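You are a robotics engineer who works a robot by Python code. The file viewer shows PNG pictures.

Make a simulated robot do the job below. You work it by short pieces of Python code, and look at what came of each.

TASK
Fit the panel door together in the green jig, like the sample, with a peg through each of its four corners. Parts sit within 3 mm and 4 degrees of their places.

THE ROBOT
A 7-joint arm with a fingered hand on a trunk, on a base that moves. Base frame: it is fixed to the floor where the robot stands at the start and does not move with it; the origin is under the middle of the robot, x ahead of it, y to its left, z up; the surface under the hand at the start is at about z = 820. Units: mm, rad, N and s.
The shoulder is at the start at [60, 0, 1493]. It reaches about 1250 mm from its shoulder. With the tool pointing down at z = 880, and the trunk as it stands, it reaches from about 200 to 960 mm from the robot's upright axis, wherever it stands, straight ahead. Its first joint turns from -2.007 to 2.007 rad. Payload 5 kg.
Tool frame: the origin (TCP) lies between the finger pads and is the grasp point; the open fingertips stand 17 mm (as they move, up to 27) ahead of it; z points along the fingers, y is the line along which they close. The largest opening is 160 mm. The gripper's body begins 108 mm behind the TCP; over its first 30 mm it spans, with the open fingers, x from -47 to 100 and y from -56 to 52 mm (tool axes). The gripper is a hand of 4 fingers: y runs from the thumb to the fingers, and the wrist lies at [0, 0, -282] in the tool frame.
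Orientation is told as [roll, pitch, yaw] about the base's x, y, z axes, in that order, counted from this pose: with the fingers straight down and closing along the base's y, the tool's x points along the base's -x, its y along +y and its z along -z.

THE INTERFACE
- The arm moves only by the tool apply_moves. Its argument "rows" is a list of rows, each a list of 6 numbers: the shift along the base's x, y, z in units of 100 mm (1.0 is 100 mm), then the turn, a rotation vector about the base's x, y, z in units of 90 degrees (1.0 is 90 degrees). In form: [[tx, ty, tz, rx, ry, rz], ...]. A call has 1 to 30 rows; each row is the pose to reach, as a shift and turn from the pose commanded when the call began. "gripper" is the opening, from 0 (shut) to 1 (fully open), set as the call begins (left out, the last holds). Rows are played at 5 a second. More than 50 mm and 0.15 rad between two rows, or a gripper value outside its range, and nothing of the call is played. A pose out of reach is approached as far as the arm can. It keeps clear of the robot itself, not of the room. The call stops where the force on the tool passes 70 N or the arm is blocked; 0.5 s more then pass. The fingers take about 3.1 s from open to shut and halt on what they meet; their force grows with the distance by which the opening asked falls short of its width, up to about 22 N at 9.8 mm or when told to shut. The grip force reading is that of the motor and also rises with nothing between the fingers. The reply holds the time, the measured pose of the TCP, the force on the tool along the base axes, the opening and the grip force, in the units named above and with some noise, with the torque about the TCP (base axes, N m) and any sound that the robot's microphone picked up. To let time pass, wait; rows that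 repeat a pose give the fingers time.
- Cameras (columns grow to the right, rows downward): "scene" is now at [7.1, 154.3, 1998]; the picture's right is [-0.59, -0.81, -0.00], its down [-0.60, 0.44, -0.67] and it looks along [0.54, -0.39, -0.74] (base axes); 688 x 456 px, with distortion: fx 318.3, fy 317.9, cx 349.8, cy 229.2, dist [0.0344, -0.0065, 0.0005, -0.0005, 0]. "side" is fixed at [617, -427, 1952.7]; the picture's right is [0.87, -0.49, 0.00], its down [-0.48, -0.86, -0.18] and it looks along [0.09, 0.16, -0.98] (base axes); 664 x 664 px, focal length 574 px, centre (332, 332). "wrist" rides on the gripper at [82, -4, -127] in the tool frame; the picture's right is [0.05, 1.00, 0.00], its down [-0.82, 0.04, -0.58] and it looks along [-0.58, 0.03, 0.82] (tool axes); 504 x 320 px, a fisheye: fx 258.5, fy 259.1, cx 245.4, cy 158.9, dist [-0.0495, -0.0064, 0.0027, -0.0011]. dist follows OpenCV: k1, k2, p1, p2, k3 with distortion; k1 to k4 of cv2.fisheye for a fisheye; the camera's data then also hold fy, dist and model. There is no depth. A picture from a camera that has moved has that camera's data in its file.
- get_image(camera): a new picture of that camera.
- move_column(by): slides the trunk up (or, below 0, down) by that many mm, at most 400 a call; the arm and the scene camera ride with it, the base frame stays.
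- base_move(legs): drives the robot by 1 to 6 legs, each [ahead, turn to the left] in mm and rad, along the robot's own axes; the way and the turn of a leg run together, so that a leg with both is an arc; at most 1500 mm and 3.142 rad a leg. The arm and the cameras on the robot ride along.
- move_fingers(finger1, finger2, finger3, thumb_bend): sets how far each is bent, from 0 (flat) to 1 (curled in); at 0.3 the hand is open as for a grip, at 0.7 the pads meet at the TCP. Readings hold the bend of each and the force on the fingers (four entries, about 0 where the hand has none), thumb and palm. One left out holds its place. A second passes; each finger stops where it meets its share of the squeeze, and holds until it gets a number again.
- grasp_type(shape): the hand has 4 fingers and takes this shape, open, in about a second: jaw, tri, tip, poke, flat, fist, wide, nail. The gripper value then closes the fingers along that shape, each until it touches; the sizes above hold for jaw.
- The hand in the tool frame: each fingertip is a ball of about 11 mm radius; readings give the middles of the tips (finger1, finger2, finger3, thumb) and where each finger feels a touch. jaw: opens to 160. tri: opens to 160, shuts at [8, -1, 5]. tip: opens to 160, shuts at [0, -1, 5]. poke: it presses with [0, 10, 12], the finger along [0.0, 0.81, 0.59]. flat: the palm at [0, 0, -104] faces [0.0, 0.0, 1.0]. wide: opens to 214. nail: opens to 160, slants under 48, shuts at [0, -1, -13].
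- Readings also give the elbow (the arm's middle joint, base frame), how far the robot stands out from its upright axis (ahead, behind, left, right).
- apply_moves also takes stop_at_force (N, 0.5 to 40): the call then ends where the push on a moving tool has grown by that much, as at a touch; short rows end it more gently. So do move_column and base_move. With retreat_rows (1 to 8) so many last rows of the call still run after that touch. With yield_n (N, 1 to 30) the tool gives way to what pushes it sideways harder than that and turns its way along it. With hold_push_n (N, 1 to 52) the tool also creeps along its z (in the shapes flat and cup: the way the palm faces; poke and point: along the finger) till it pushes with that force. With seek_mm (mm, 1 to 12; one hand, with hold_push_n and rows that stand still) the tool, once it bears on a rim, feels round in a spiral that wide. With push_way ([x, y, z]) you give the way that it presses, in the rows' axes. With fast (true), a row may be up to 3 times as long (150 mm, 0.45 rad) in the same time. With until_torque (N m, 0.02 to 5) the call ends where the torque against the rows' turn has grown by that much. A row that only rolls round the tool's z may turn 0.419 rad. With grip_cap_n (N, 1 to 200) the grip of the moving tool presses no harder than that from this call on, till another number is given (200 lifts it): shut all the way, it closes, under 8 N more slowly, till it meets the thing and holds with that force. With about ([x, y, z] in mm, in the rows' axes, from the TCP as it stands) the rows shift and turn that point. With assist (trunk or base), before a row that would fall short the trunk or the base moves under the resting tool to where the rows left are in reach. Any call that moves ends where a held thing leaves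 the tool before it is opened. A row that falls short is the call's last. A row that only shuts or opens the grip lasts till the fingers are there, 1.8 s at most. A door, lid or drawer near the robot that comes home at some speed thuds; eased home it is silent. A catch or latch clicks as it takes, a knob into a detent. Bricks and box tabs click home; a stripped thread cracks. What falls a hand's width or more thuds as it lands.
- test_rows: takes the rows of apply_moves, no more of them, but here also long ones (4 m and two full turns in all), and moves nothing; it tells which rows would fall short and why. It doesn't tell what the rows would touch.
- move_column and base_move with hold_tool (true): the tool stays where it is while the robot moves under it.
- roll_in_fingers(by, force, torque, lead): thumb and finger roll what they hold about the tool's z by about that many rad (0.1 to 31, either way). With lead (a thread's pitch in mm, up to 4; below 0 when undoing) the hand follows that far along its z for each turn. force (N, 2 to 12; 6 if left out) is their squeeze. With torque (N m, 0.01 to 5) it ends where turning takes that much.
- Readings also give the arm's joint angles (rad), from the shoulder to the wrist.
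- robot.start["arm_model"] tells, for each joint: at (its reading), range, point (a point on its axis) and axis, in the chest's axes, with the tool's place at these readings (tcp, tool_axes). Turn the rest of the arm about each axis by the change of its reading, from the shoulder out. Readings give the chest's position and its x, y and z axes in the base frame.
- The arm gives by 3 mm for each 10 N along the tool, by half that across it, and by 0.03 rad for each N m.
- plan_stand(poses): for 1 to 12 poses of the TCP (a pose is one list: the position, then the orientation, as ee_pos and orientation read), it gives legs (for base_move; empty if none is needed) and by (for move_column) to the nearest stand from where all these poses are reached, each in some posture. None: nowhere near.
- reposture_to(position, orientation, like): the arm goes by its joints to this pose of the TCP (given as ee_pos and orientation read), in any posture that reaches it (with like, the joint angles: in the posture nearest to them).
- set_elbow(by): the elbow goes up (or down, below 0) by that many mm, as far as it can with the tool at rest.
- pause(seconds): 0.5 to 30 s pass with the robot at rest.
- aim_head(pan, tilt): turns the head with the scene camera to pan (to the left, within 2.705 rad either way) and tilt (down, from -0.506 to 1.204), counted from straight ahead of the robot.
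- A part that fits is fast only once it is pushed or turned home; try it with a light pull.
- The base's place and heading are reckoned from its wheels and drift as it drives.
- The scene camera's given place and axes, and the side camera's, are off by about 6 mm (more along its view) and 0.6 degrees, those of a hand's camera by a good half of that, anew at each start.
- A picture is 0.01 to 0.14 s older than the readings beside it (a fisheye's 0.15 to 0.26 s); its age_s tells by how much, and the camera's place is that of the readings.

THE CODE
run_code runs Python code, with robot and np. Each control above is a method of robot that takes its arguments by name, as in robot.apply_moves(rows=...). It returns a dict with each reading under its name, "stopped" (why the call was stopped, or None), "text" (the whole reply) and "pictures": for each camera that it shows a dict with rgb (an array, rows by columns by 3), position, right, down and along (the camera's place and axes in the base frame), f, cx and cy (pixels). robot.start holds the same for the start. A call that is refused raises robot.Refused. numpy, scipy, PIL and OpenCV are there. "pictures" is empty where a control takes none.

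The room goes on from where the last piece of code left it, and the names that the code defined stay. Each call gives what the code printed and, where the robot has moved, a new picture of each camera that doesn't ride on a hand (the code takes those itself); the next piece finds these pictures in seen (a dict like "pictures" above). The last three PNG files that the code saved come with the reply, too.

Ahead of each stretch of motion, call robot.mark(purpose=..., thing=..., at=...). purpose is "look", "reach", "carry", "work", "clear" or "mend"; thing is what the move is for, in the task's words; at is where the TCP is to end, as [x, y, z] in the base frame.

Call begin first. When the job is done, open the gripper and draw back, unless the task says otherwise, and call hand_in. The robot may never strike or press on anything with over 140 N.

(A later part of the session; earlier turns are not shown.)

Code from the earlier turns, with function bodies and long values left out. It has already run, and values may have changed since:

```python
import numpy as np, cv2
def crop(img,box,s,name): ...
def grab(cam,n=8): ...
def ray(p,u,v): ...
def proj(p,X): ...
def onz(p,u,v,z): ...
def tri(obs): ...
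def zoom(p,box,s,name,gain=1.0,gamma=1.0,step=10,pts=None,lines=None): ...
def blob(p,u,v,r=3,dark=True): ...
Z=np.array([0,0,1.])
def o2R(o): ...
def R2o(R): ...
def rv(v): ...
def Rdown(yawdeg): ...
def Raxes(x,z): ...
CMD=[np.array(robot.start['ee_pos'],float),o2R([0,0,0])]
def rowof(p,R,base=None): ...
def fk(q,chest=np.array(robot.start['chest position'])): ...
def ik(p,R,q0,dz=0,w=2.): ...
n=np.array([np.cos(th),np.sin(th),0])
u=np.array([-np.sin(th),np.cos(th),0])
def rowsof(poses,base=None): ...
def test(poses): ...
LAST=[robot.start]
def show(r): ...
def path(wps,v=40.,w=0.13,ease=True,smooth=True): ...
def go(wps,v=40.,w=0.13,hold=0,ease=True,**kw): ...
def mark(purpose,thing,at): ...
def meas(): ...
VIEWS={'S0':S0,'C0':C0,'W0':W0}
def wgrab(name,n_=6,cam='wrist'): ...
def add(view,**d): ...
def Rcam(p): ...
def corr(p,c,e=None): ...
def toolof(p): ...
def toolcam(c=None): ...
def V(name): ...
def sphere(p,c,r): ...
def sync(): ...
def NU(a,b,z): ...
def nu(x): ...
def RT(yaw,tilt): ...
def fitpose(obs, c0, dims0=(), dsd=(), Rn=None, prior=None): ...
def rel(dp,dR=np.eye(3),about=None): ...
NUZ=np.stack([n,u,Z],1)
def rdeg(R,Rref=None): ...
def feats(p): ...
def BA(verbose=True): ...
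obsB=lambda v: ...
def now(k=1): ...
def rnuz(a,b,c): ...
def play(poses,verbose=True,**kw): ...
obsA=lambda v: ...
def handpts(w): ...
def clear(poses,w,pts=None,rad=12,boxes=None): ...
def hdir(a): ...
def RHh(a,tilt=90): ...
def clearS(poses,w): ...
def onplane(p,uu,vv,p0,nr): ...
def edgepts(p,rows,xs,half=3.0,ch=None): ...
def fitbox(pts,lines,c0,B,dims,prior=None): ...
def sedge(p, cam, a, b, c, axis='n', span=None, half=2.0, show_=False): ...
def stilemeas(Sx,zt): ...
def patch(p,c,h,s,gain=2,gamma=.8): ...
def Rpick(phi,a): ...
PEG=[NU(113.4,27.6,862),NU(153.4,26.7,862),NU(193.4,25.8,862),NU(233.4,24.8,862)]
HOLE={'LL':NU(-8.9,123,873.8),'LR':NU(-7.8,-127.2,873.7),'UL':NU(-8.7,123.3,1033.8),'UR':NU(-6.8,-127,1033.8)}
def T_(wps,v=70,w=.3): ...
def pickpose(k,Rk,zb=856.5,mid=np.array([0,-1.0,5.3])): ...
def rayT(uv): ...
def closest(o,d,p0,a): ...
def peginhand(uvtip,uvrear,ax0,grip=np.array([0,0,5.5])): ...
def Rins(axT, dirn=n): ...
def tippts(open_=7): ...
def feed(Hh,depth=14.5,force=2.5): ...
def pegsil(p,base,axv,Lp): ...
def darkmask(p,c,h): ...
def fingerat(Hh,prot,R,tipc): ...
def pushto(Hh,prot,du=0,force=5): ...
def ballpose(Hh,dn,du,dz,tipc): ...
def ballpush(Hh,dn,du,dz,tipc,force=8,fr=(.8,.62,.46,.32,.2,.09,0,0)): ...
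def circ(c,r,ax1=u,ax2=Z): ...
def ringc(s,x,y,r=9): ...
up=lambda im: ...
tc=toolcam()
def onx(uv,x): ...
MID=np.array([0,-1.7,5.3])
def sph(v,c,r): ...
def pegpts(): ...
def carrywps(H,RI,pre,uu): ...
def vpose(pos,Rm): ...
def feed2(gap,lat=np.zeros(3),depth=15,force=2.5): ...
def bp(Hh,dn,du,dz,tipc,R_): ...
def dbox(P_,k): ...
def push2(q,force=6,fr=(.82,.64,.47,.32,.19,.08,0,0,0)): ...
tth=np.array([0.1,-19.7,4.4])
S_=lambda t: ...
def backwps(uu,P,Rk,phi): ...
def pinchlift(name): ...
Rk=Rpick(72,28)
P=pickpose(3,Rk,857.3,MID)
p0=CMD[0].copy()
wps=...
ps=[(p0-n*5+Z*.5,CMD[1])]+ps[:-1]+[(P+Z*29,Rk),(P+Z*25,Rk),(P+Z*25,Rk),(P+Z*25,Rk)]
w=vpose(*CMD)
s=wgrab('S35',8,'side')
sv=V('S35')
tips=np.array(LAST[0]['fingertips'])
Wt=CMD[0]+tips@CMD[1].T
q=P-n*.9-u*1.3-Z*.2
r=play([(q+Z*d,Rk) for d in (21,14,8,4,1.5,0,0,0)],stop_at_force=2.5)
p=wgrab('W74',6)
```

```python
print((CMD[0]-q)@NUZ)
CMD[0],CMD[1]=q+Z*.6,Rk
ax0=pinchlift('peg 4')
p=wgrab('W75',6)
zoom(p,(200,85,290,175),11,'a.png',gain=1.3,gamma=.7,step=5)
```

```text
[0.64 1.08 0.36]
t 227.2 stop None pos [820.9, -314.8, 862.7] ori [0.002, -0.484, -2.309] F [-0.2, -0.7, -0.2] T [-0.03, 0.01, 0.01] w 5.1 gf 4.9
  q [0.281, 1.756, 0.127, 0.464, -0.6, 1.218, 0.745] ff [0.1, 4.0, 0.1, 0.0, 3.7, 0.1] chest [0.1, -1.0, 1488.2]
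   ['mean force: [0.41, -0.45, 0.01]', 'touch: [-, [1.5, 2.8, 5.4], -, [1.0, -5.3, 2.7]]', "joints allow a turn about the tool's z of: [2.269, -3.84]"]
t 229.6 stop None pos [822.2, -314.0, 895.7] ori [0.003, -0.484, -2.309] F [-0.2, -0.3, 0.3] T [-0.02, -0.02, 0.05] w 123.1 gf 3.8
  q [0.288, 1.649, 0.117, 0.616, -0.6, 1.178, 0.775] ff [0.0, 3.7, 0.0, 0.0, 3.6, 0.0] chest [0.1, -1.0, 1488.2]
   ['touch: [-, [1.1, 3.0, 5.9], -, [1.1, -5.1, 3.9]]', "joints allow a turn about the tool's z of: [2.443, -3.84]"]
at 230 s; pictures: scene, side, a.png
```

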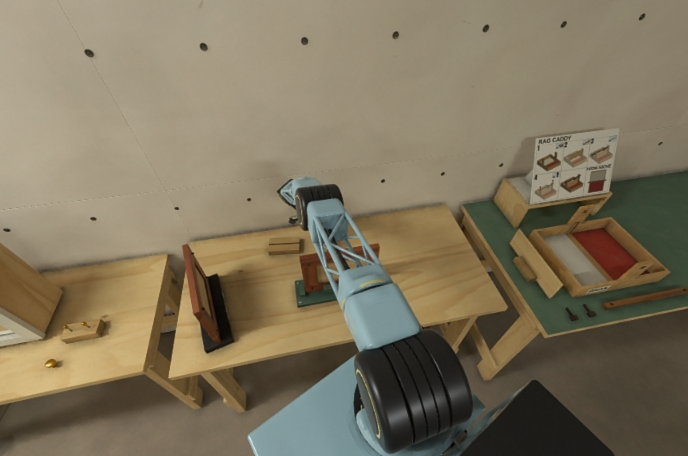

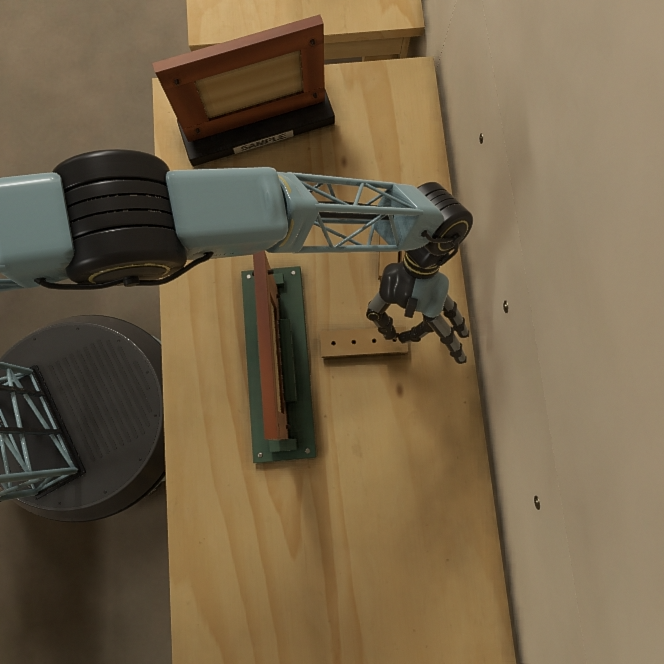

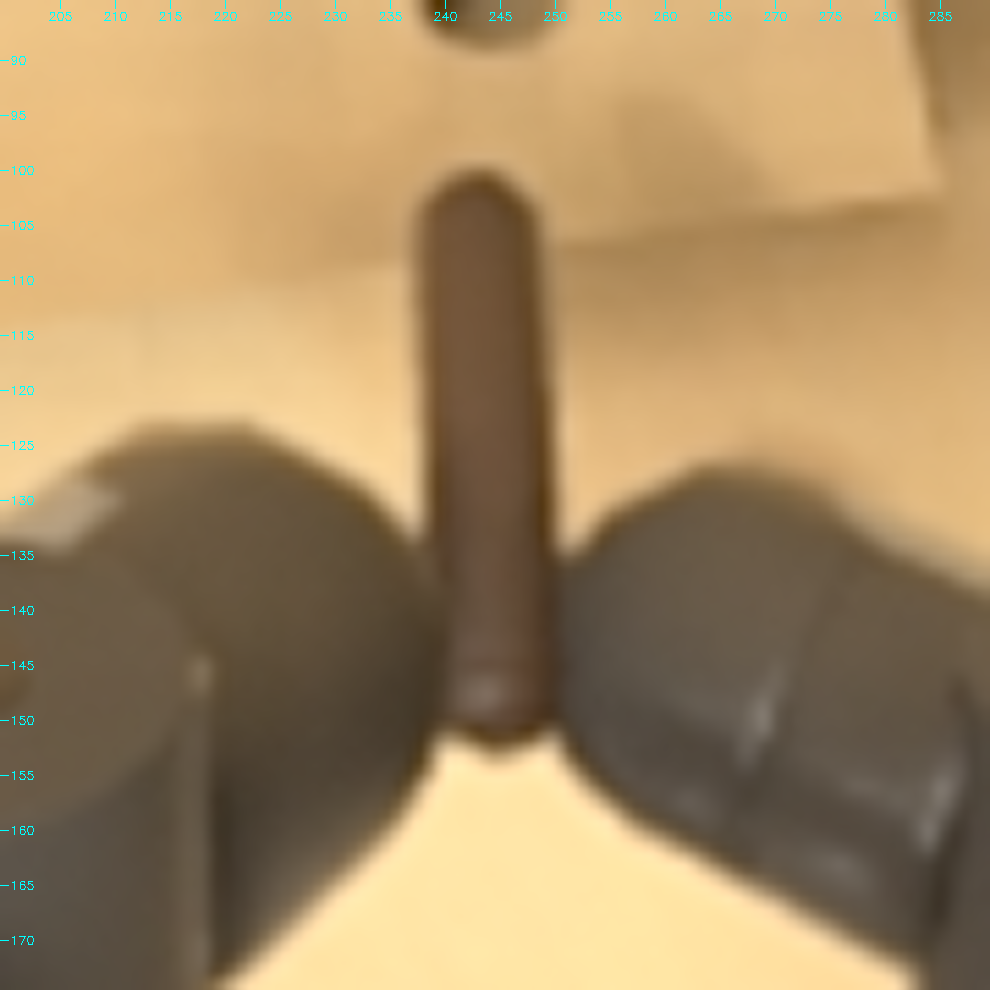

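```python
tipT,rearT,axT=peginhand((243.0,101.8),(244.8,151.0),ax0,np.array([1.0,0,5.0]))
RI=Rins(axT);H=HOLE['UR'].copy()
pre=H-n*12-RI@tipT-Z*.8;print(nu(pre))
wps=[(CMD[0]+Z*40-n*8,CMD[1]),(NU(178,8,1040),Rpick(52,22)),(NU(88,-45,1135),Rpick(22,5)),(NU(-56,-108,1142),RT(-204,28)),(NU(-92,-124,1092),RT(-204,52)),(pre-n*16+Z*10,RI),(pre,RI)]
ps=path(wps,v=36,w=.12)
ps=ps[:-1]+[(pre-n*2+Z*1,RI),(pre,RI),(pre,RI),(pre,RI)];print(len(ps))
clear(ps,7,tippts(7),13);clear(ps[:-5],7,pegpts(),4)
t_=test(ps)
test([(pre+n*30,RI),(pre+n*5-u*22,RI),(pre+n*20-u*22,RI)])
print(max(nu(q+R_@[30,125,-15])[0] for q,R_ in ps))
```

```text
tip [15.96 -2.28 33.21] rear [-1.05 -0.43  1.16] len 36.3 axis [0.468, -0.051, 0.882]
[ -55.69 -127.41 1034.48]
25
{'door': (29.2, 24), 'plate': (156.3, 0), 'table': (73.0, 0), 'sideblk': (156.3, 22), 'endL': (188.2, 0), 'endR': (162.8, 24), 'pegblk': (52.7, 0)}
{'door': (32.3, 19), 'plate': (166.8, 0), 'table': (52.2, 0), 'sideblk': (183.0, 2), 'endL': (232.0, 1), 'endR': (207.7, 19), 'pegblk': (30.2, 0)}
every row is in reach
every row is in reach
360.5402409476833
at 230 s; pictures: scene, side
```

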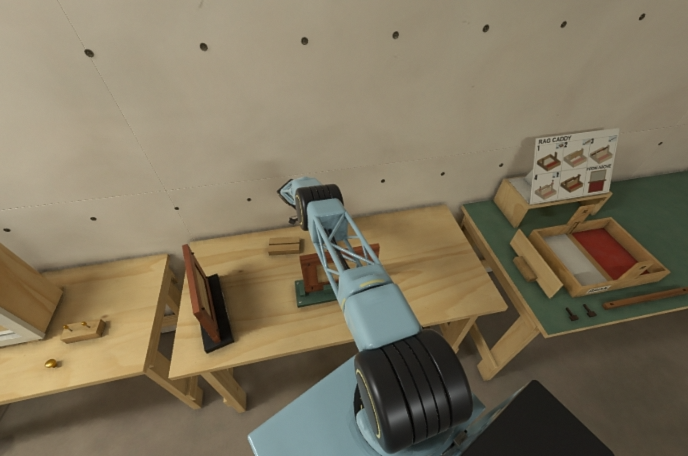

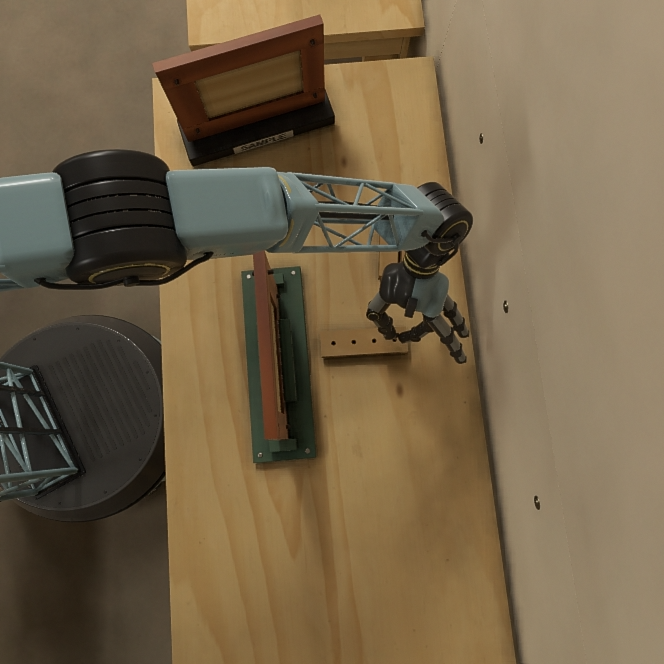

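```python
mark('carry','peg 4',pre)
r=play(ps)
p=wgrab('W76',6);w=vpose(*CMD);print('cmd-ee',(CMD[0]-np.array(r['ee_pos']))@NUZ,'cmd-now',(CMD[0]-now()[0])@NUZ)
zoom(p,(195,25,295,165),7,'a.png',gain=1.3,gamma=.7,step=10,pts=np.vstack([proj(w,H),proj(tc,tipT),proj(tc,rearT)]))
s=wgrab('S36',8,'side');sv=V('S36')
zoom(s,(225,395,300,455),14,'b.png',gamma=.7,gain=1.4,step=5,pts=np.vstack([proj(sv,H),proj(sv,CMD[0]+CMD[1]@tipT),proj(sv,CMD[0]+CMD[1]@rearT)]))
```

```text
t 234.8 stop None pos [494.4, -335.6, 1035.3] ori [-0.002, 1.087, 2.674] F [0.5, 0.2, -0.2] T [0.02, 0.01, 0.0] w 123.4 gf 3.8
  q [0.878, 1.278, 0.052, 2.363, -0.325, -1.539, 1.344] ff [0.1, 3.6, 0.1, 0.0, 3.5, 0.0] chest [-0.2, -1.1, 1487.9]
   ['mean force: [0.16, -0.02, -0.23]', 'touch: [-, [0.6, 3.2, 6.0], -, [1.4, -4.8, 4.3]]', "joints allow a turn about the tool's z of: [2.618, -3.665]"]
cmd-ee [-0.44  0.75 -0.82] cmd-now [-0.91 -0.25  0.31]
at 235 s; pictures: scene, side, a.png, b.png
```

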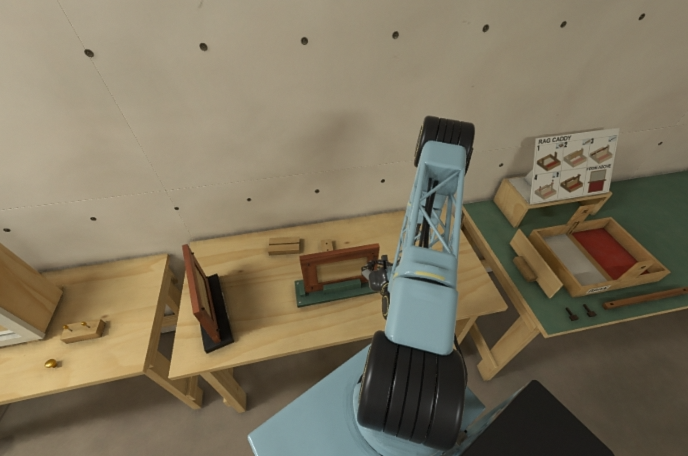

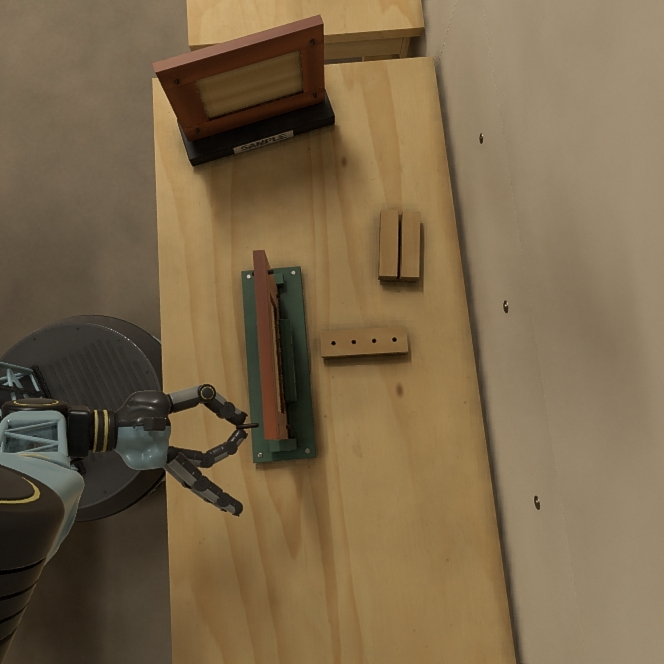

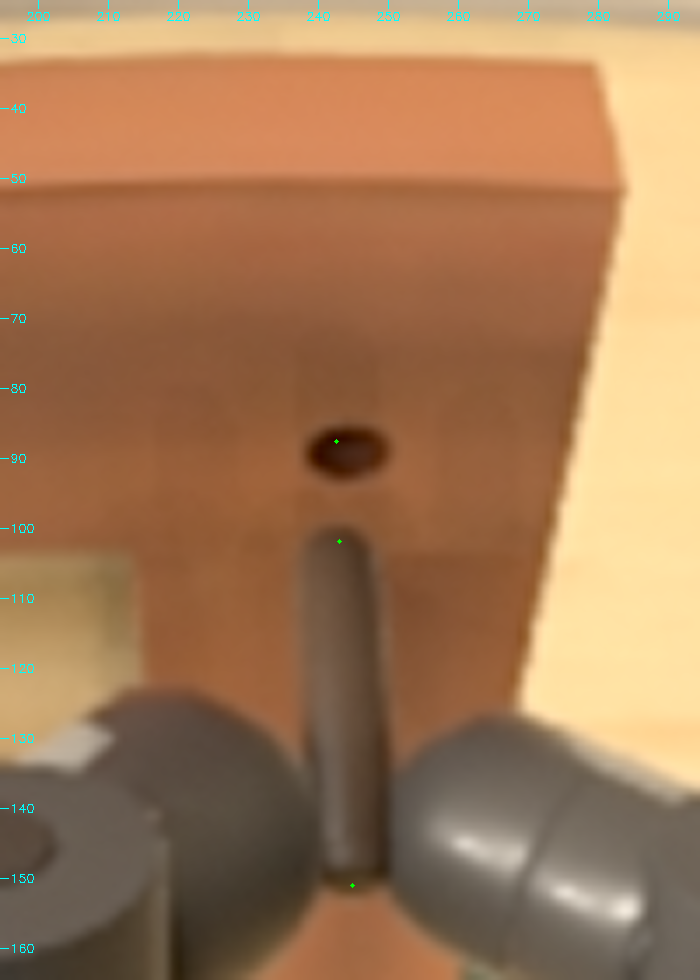

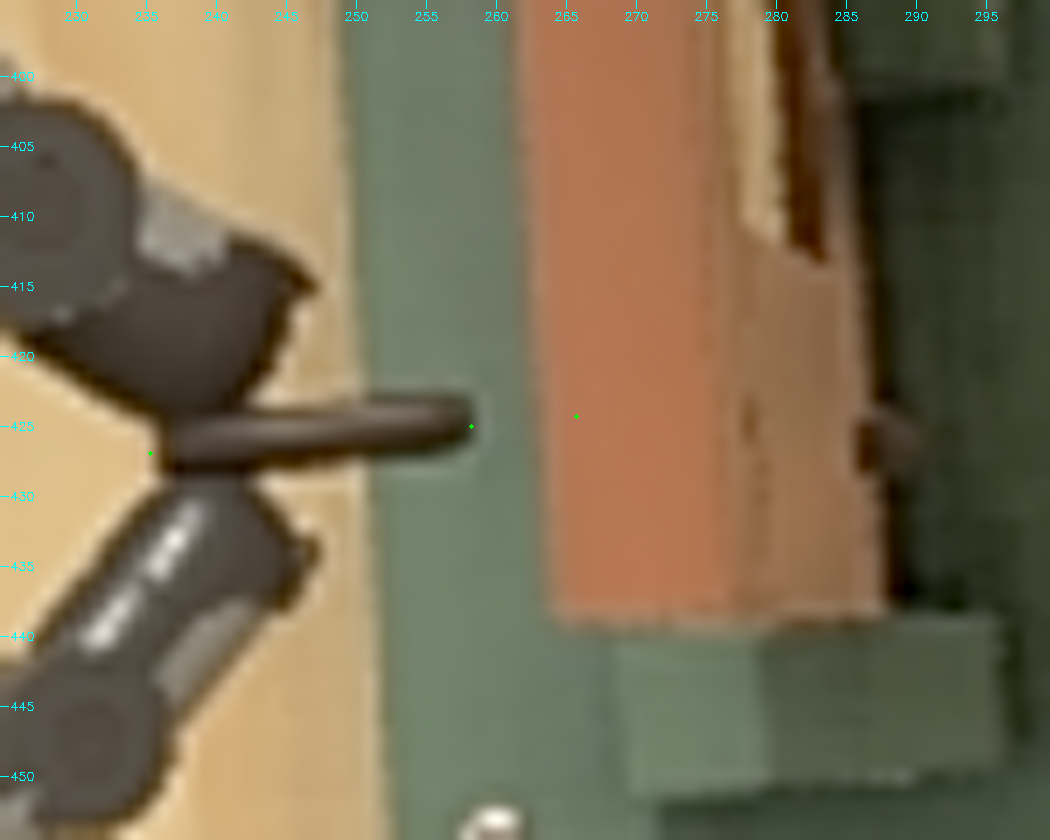

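```python
p=VIEWS['W76'];w=vpose(*CMD);sv=V('S36')
tf_=nu(onz(sv,263.1,424,1069));tb_=nu(onz(sv,275.8,424,1069));tp_=nu(onz(sv,258.4,424.8,1033.8));rr_=nu(onz(sv,235.9,426.6,1033.8));print(tf_,tb_,tp_,rr_)
gap=tf_[0]-tp_[0];print('gap',gap)
T_=CMD[0]+CMD[1]@tipT;print(nu(T_))
for g_ in (gap-1,gap,gap+1):
    X=onplane(w,244.1,89.1,T_+n*g_,n);print(round(g_,1),(X-T_)@NUZ,'top',nu(onplane(w,244,50.1,X,n))[2],'joint',nu(onplane(w,260,103.4,X,n))[2])
print(s['f32'][424,260:280].mean(1).round())
```

```text
[  -6.8  -127.51 1069.  ] [  12.48 -129.13 1069.  ] [ -18.3  -126.85 1033.8 ] [ -53.93 -126.69 1033.8 ]
gap 11.499945782431034
[ -18.8 -127.  1033. ]
10.5 [10.5  -1.01  0.83] top 1068.478798583025 joint 1018.2690990992161
11.5 [11.5  -1.08 -0.29] top 1067.6597753241224 joint 1017.0210090186264
12.5 [12.5  -1.15 -1.4 ] top 1066.8407520652195 joint 1015.7729189380368
[56. 55. 54. 58. 71. 71. 71. 71. 70. 70. 69. 69. 69. 68. 67. 66. 61. 61. 42. 53.]
at 235 s; pictures: none, as the robot has not moved
```

```python
mark('work','peg 4',CMD[0]+n*27.5)
r=feed2(11.5,-u*1.15-Z*.5,depth=15.5,force=2.0)
p=wgrab('W77',6);w=vpose(*CMD)
zoom(p,(195,55,295,165),9,'a.png',gain=1.3,gamma=.7,step=10,pts=np.vstack([proj(tc,rearT)]))
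s=wgrab('S37',8,'side');sv=V('S37')
zoom(s,(225,395,300,455),14,'b.png',gamma=.7,gain=1.4,step=5,pts=np.vstack([proj(sv,CMD[0]+CMD[1]@tipT),proj(sv,CMD[0]+CMD[1]@rearT)]))
```

```text
t 237.4 stop None pos [518.5, -349.2, 1033.4] ori [-0.001, 1.086, 2.674] F [0.4, -0.1, -0.7] T [-0.01, 0.05, 0.02] w 123.4 gf 3.2
  q [0.869, 1.258, 0.07, 2.32, -0.304, -1.477, 1.356] ff [0.0, 3.6, 0.0, 0.0, 3.5, 0.0] chest [0.0, -1.1, 1487.9]
   ['mean force: [0.27, 0.14, -0.14]', 'touch: [-, [0.6, 3.3, 5.7], -, [0.7, -5.2, 3.6]]', "joints allow a turn about the tool's z of: [2.618, -3.84]"]
fed 15.500000000000004
at 237 s; pictures: scene, side, a.png, b.png
```

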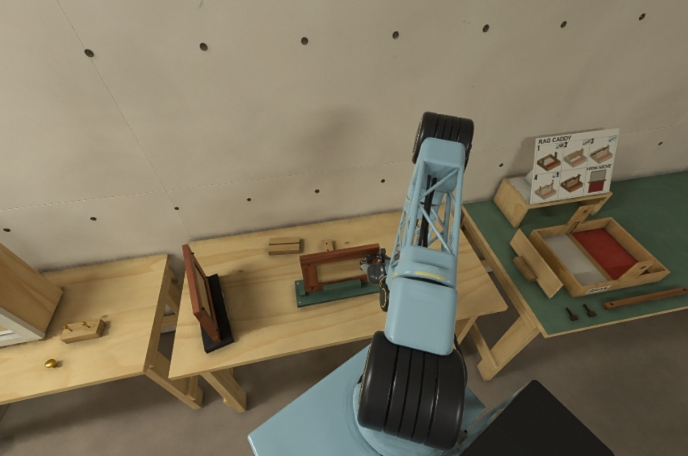

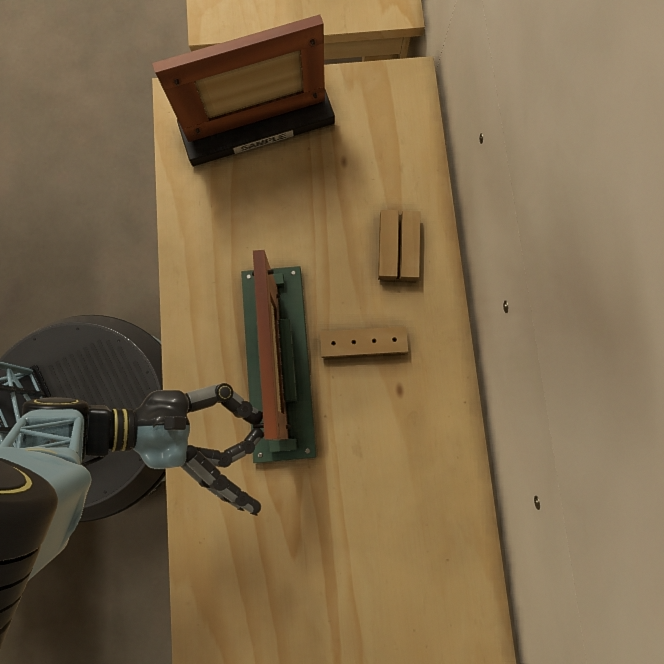

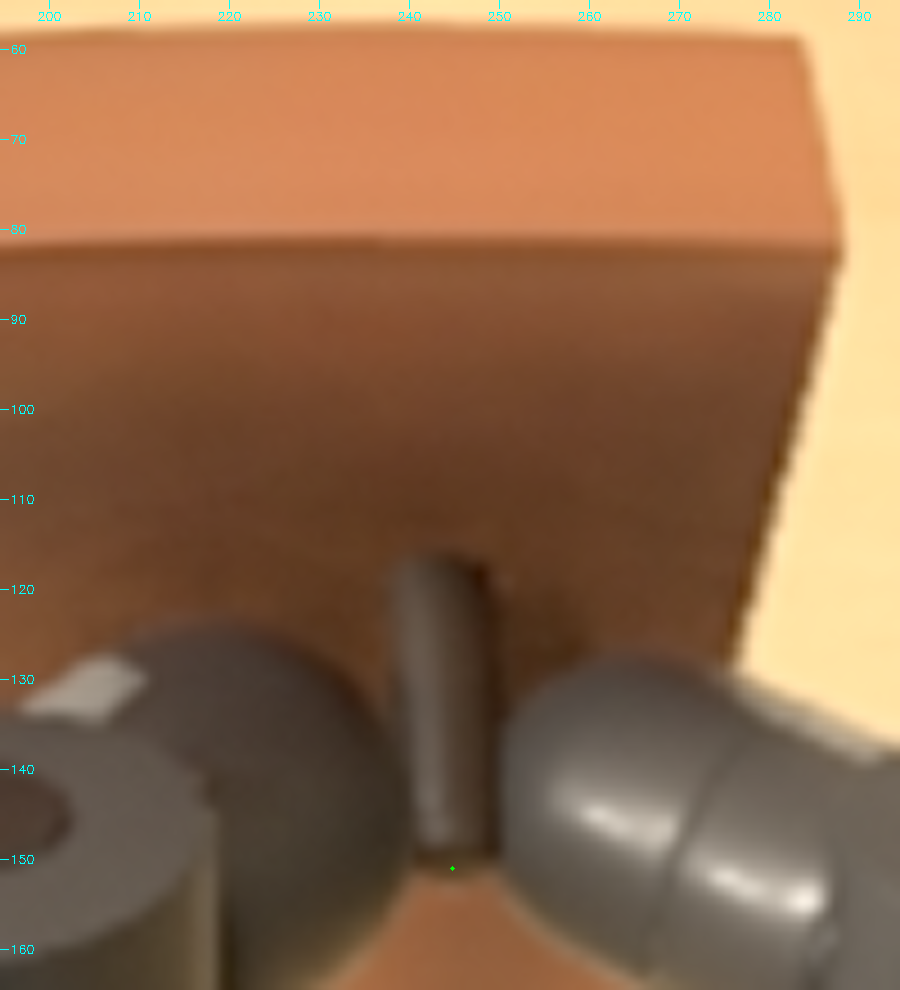

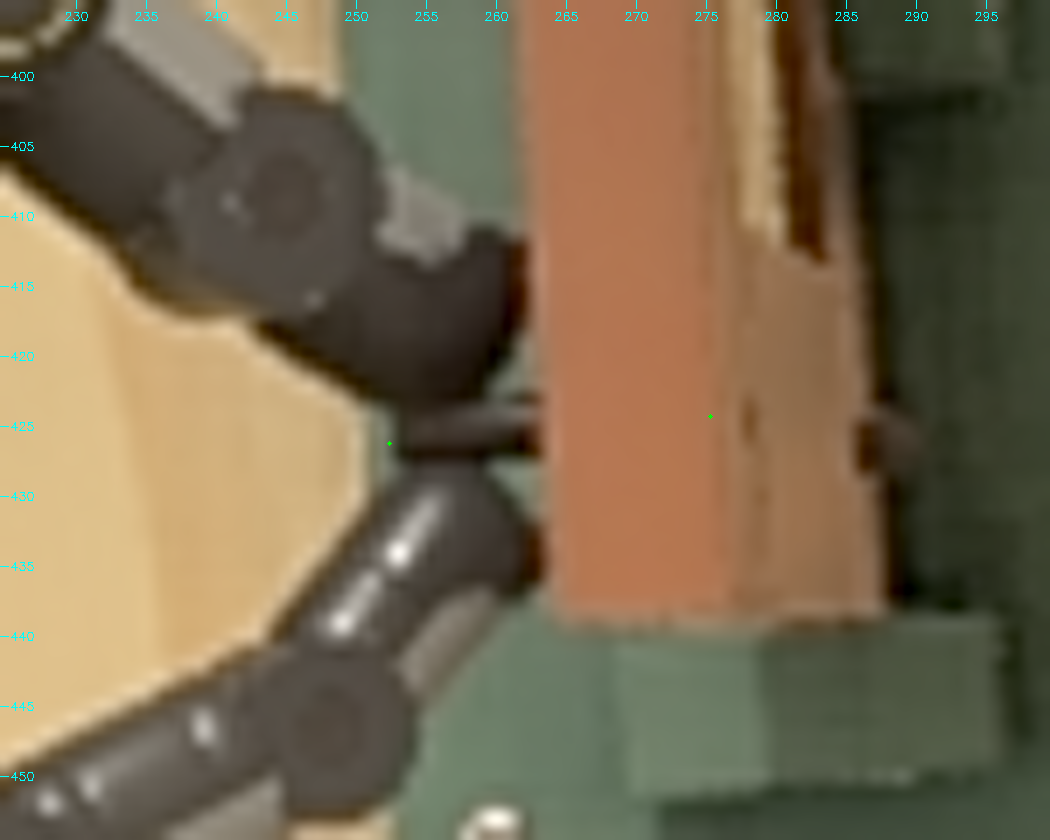

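```python
p0=CMD[0].copy();R_=CMD[1].copy()
Hh=p0+R_@rearT+n*20.8
q0=bp(Hh,-40,-2.1,0,tth,R_);d_=q0-p0;dl=d_-n*(d_@n);print(nu(Hh),d_@NUZ)
ps=[(p0,R_),(p0,R_),(p0,R_),(p0-n*5,R_),(p0-n*14+dl*.05,R_),(p0-n*22.5+dl*.38,R_),(q0-n*1.2-dl*.12,R_),(q0,R_),(q0,R_)]
mark('work','peg 4',q0)
r=play(ps,gripper=.09)
p=wgrab('W78',6);w=vpose(*CMD);print('cmd-ee',(CMD[0]-np.array(r['ee_pos']))@NUZ,'cmd-now',(CMD[0]-now()[0])@NUZ)
zoom(p,(170,70,270,170),9,'a.png',gain=1.5,gamma=.7,step=5,pts=np.vstack([proj(w,Hh),proj(w,Hh-n*20),proj(tc,tth)]))
s=wgrab('S38',8,'side');sv=V('S38')
zoom(s,(235,410,285,445),20,'b.png',gamma=.7,gain=1.4,step=5)
```

```text
[  -7.34 -128.15 1032.5 ] [-23.58 -21.17   0.5 ]
t 240.3 stop None pos [487.9, -359.0, 1034.6] ori [-0.002, 1.087, 2.674] F [-0.7, 0.2, 0.0] T [0.01, 0.02, 0.03] w 15.5 gf 0.0
  q [0.901, 1.269, 0.017, 2.34, -0.368, -1.513, 1.368] ff [0.0, 0.1, 0.1, 0.0, 0.1, 0.0] chest [-0.2, -1.3, 1488.7]
   ["joints allow a turn about the tool's z of: [2.618, -3.665]"]
cmd-ee [-0.59  2.45 -0.12] cmd-now [-0.13  1.43  0.64]
at 240 s; pictures: scene, side, a.png, b.png
```

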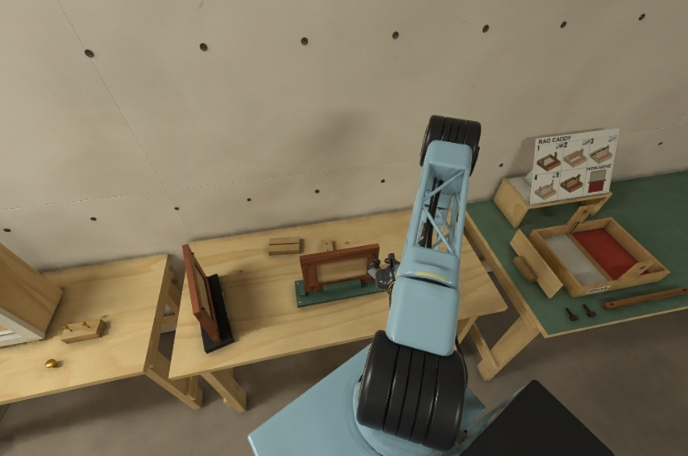

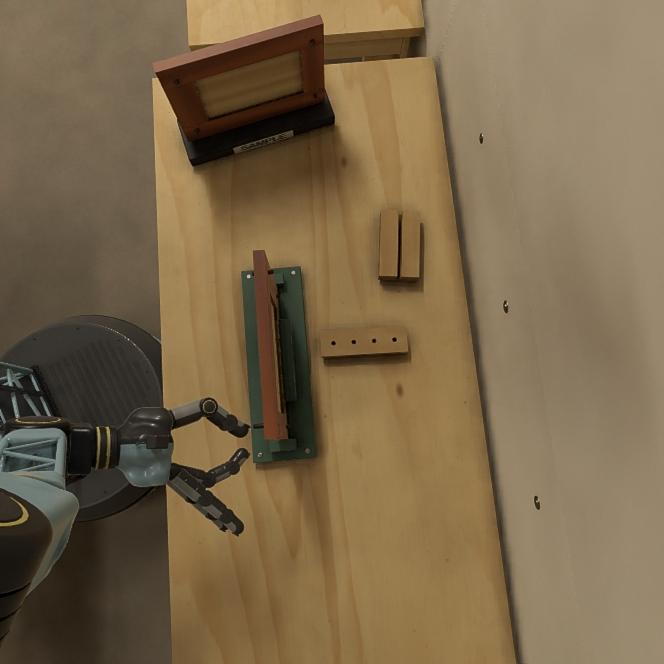

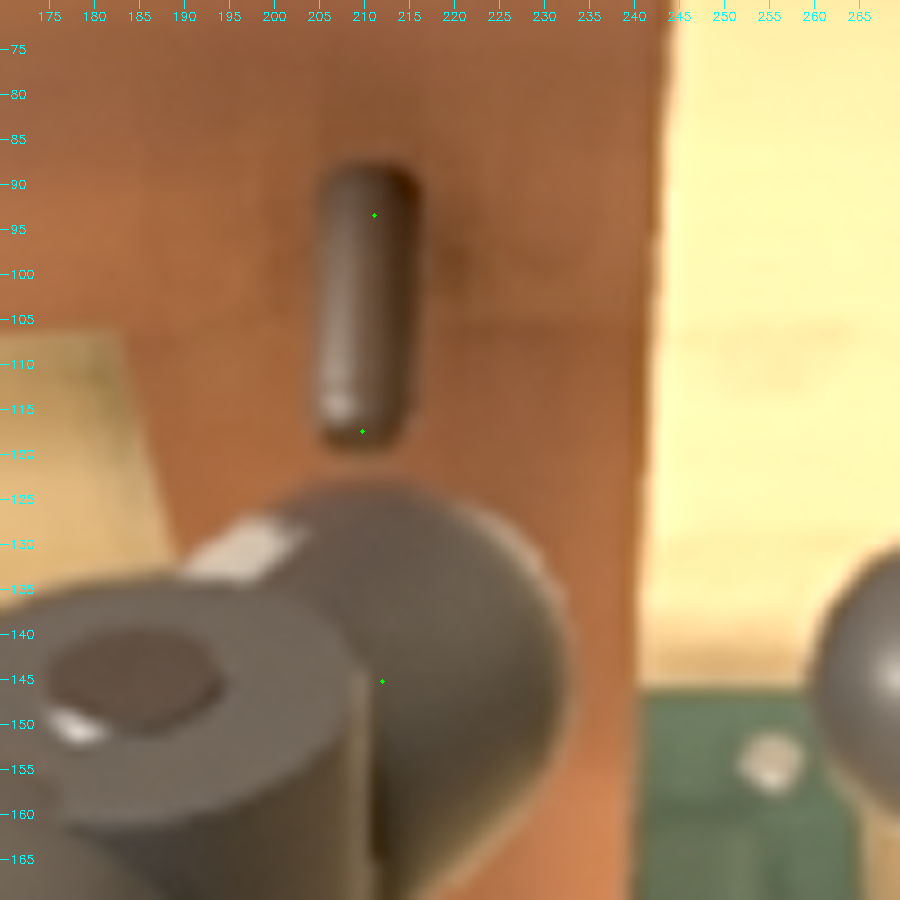

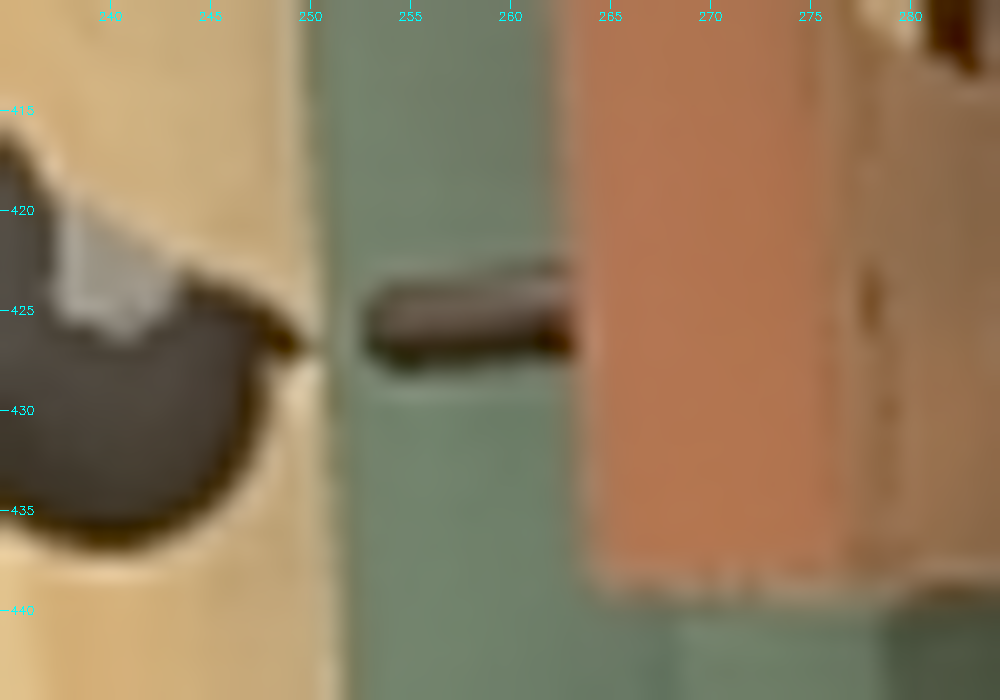

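```python
sv=V('S38');nl=nu(onz(sv,250.0,427,1033.8));en=nu(onz(sv,252.7,425.6,1033.3));fa=nu(onz(sv,263.1,424,1069));print(nl,en,fa)
L=fa[0]-nl[0]-9.3;print(L)
p0=CMD[0].copy();R_=CMD[1].copy();lat=u*1.5+Z*.3
ps=[(p0+lat*.8+n*1,R_)]+[(p0+lat+n*d,R_) for d in (3,5,7.3,9.6,L-3.6,L-1.7,L-.4,L,L,L)]
mark('work','peg 4',ps[-1][0])
r=play(ps,stop_at_force=3)
p=wgrab('W79',6);w=vpose(*CMD);print('cmd-ee',(CMD[0]-np.array(r['ee_pos']))@NUZ,'cmd-now',(CMD[0]-now()[0])@NUZ)
zoom(p,(185,90,245,150),16,'a.png',gain=1.5,gamma=.7,step=5,pts=np.vstack([proj(tc,tth)]))
s=wgrab('S39',8,'side');sv=V('S39')
zoom(s,(248,408,298,443),20,'b.png',gamma=.7,gain=1.5,step=5)
```

```text
[ -31.74 -129.17 1033.8 ] [ -27.42 -127.33 1033.3 ] [  -6.8  -127.51 1069.  ]
15.644922225405253
t 242.7 stop None pos [503.4, -363.1, 1033.4] ori [-0.001, 1.087, 2.674] F [-0.1, 0.0, 0.1] T [0.01, 0.03, -0.03] w 15.5 gf 0.1
  q [0.89, 1.257, 0.035, 2.318, -0.347, -1.478, 1.374] ff [0.1, 0.0, 0.1, 0.0, 0.0, 0.0] chest [0.0, -1.2, 1488.7]
   ['mean force: [0.57, -0.3, -0.09]', "joints allow a turn about the tool's z of: [2.618, -3.665]"]
cmd-ee [-0.77  1.39  1.38] cmd-now [-0.36 -0.46  1.68]
at 243 s; pictures: scene, side, a.png, b.png
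```

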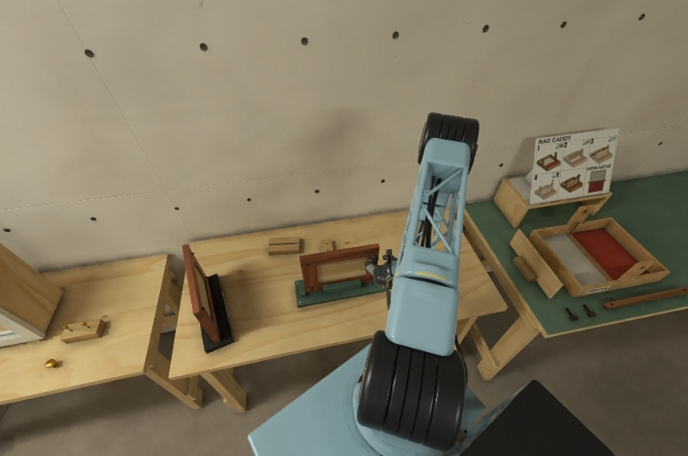

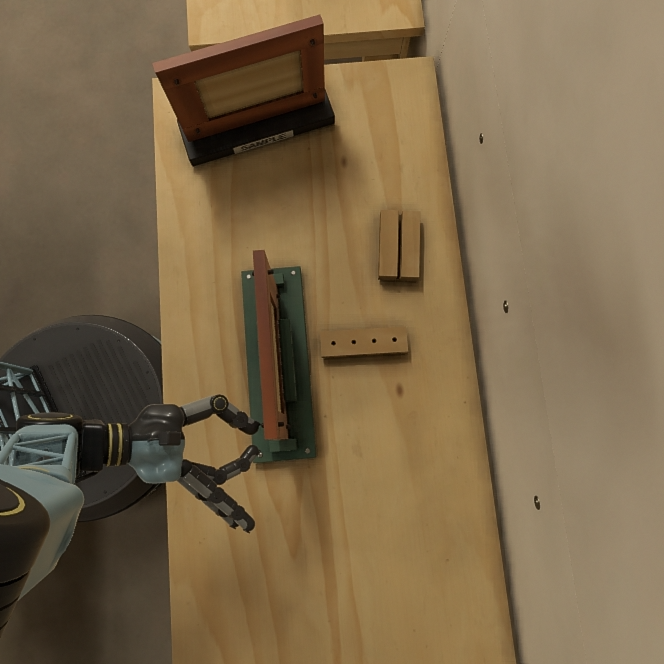

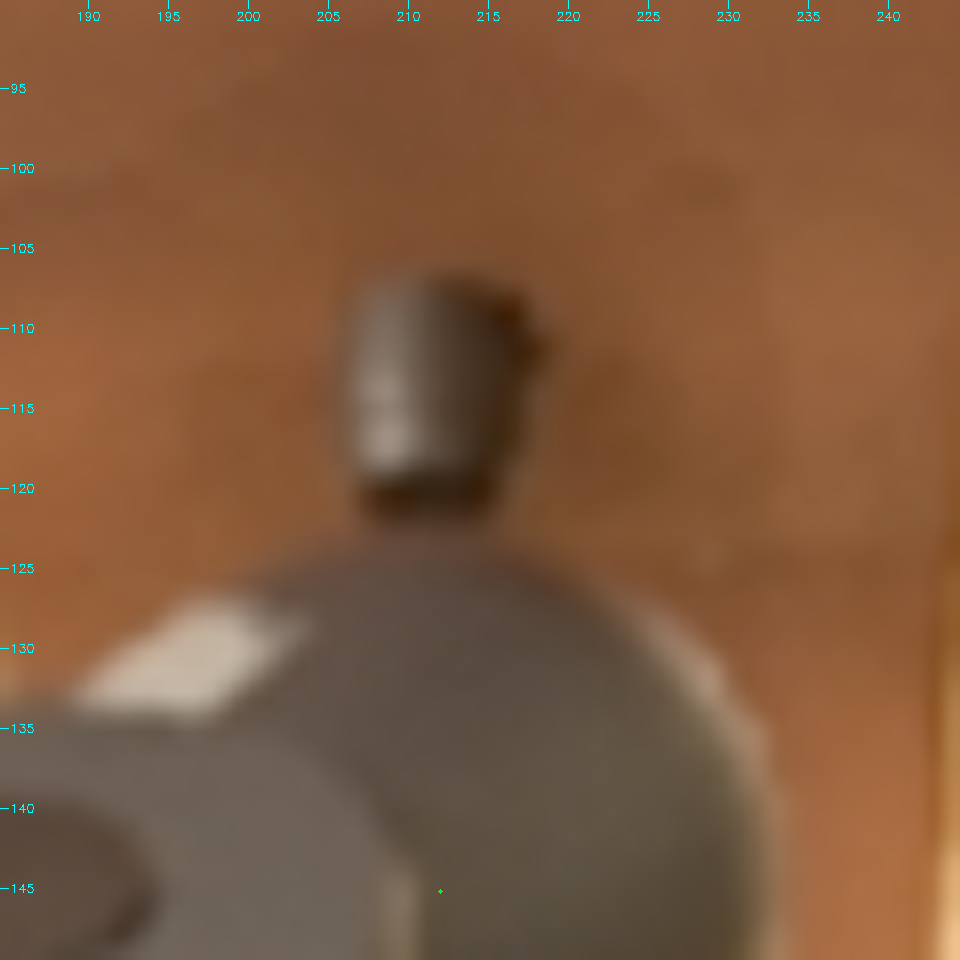

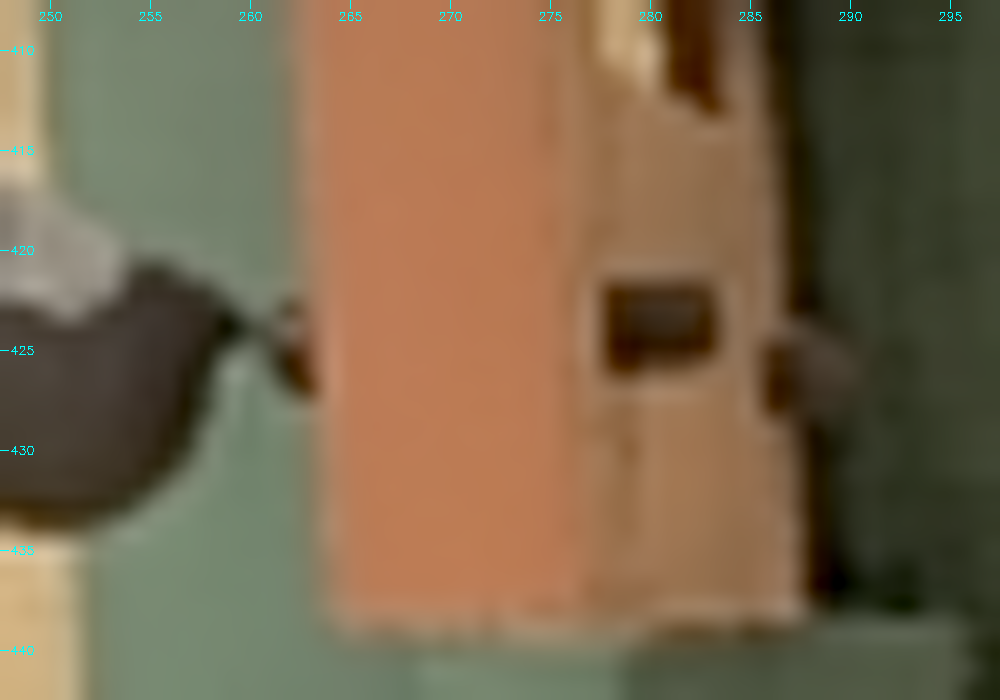

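```python
p0=CMD[0].copy();R_=CMD[1].copy()
endp=NU(-150,-70,1085);Re=RT(-204,58)
ps1=[(p0-n*6,R_),(p0-n*20+Z*2,R_),(p0-n*38+Z*8+u*5,R_)]
sv_=(CMD[0].copy(),CMD[1].copy())
CMD[0],CMD[1]=ps1[-1];ps2=path([(endp,Re)],v=25,w=.1);CMD[0],CMD[1]=sv_
test(ps1+ps2);print(len(ps2))
w=vpose(endp,Re);print(proj(w,np.array([NU(-8,uu,z) for uu in (150,-150) for z in (839,1069)])))
clear(ps2[-1:],160,None,13)
```

```text
would fall short: row 8, 9 (row 8: joint 4 at its end (1 is at the shoulder); short by 20.0 mm and 0.017 rad; the last pose is in reach with the trunk moved by 50.0 mm; with assist the robot looks for a place from which the rows are in reach)
6
[[120.32 131.39]
 [ 59.92  41.53]
 [288.69 135.44]
 [328.85  29.66]]
{'door': (113.5, 0), 'plate': (226.6, 0), 'table': (223.4, 0), 'sideblk': (230.7, 0), 'endL': (273.4, 0), 'endR': (227.4, 0), 'pegblk': (323.3, 0)}
at 243 s; pictures: scene, side
```

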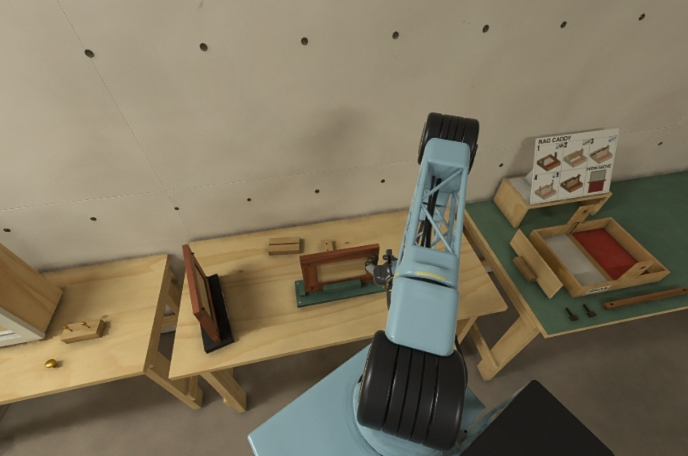

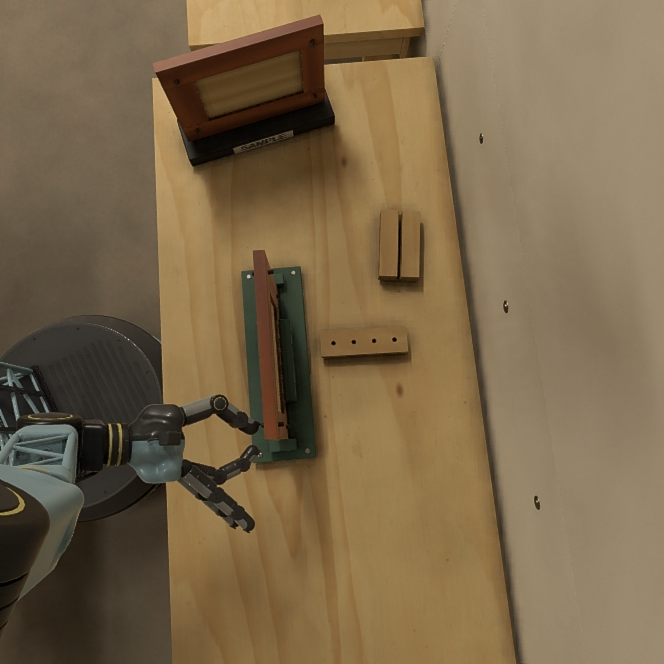

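```python
for endp,tl in ((NU(-140,-70,1040),48),(NU(-135,-60,1020),52),(NU(-140,-50,1050),44)):
    Re=RT(-204,tl)
    CMD[0],CMD[1]=ps1[-1];ps2=path([(endp,Re)],v=25,w=.1);CMD[0],CMD[1]=sv_[0].copy(),sv_[1].copy()
    test(ps1+ps2)
    w=vpose(endp,Re);print(proj(w,np.array([NU(-8,uu,z) for uu in (150,-150) for z in (839,1069)])).round().tolist())
```

```text
every row is in reach
[[109.0, 99.0], [31.0, 12.0], [296.0, 100.0], [353.0, -16.0]]
every row is in reach
[[109.0, 106.0], [31.0, 4.0], [305.0, 109.0], [369.0, -20.0]]
would fall short: row 8, 9 (row 8: joint 4 at its end (1 is at the shoulder); short by 5.0 mm and 0.017 rad; the last pose is in reach with the trunk moved by 50.0 mm; with assist the robot looks for a place from which the rows are in reach)
[[121.0, 90.0], [42.0, 8.0], [308.0, 93.0], [374.0, -8.0]]
at 243 s; pictures: scene, side
```

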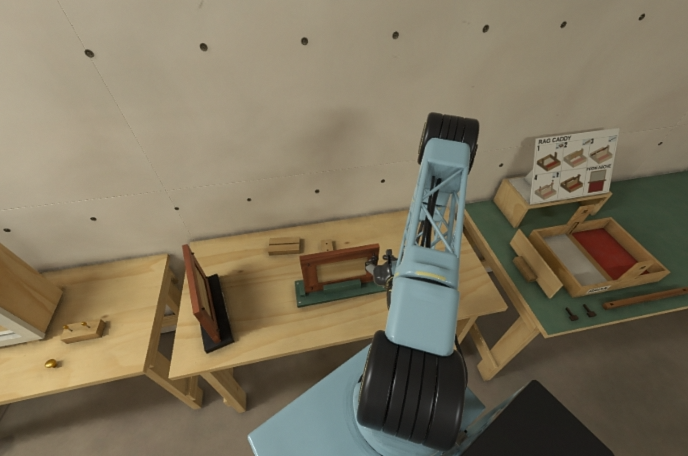

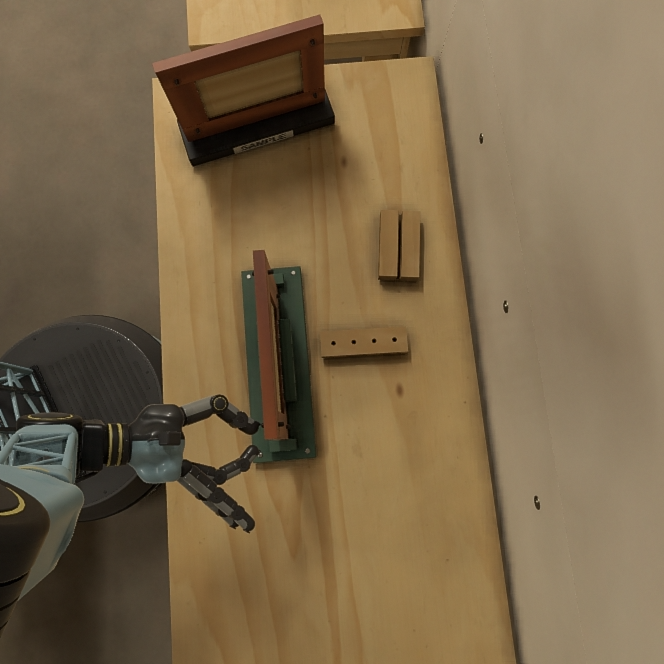

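```python
best=None
for endp,tl in ((NU(-135,-100,1035),61),(NU(-128,-100,1030),58),(NU(-135,-60,1020),52)):
    Re=RT(-204,tl)
    CMD[0],CMD[1]=ps1[-1];ps2=path([(endp,Re)],v=16,w=.1);CMD[0],CMD[1]=sv_[0].copy(),sv_[1].copy()
    t_=test(ps1+ps2)
    if 'every row' in t_['text']: best=(endp,Re,ps2);break
endp,Re,ps2=best;print(nu(endp))
mark('clear','panel door',endp)
r=play(ps1,verbose=False)
r=play(ps2+[ps2[-1]],gripper=1.0)
p=wgrab('W80',8)
zoom(p,(0,0,400,200),3,'a.png',gain=1.3,gamma=.8,step=50)
s=wgrab('S40',10,'side');zoom(s,(230,240,330,470),5,'b.png',gamma=.7,gain=1.4,step=20)
c_=wgrab('C5',10,'scene');zoom(c_,(170,225,400,360),5,'c.png',gamma=.8,gain=1.3,step=50)
```

```text
every row is in reach
[-135. -100. 1035.]
t 245.6 stop None pos [434.4, -277.8, 1034.7] ori [-0.001, 1.074, 2.715] F [0.2, 1.3, 0.1] T [0.02, 0.02, 0.02] w 115.4 gf 0.1
  q [0.887, 1.365, 0.009, 2.485, -0.401, -1.719, 1.269] ff [0.0, 0.0, 0.1, 0.1, 0.0, 0.0] chest [-0.1, -0.0, 1487.4]
   ["joints allow a turn about the tool's z of: [2.618, -3.665]"]
at 246 s; pictures: scene, side, a.png, b.png, c.png
```

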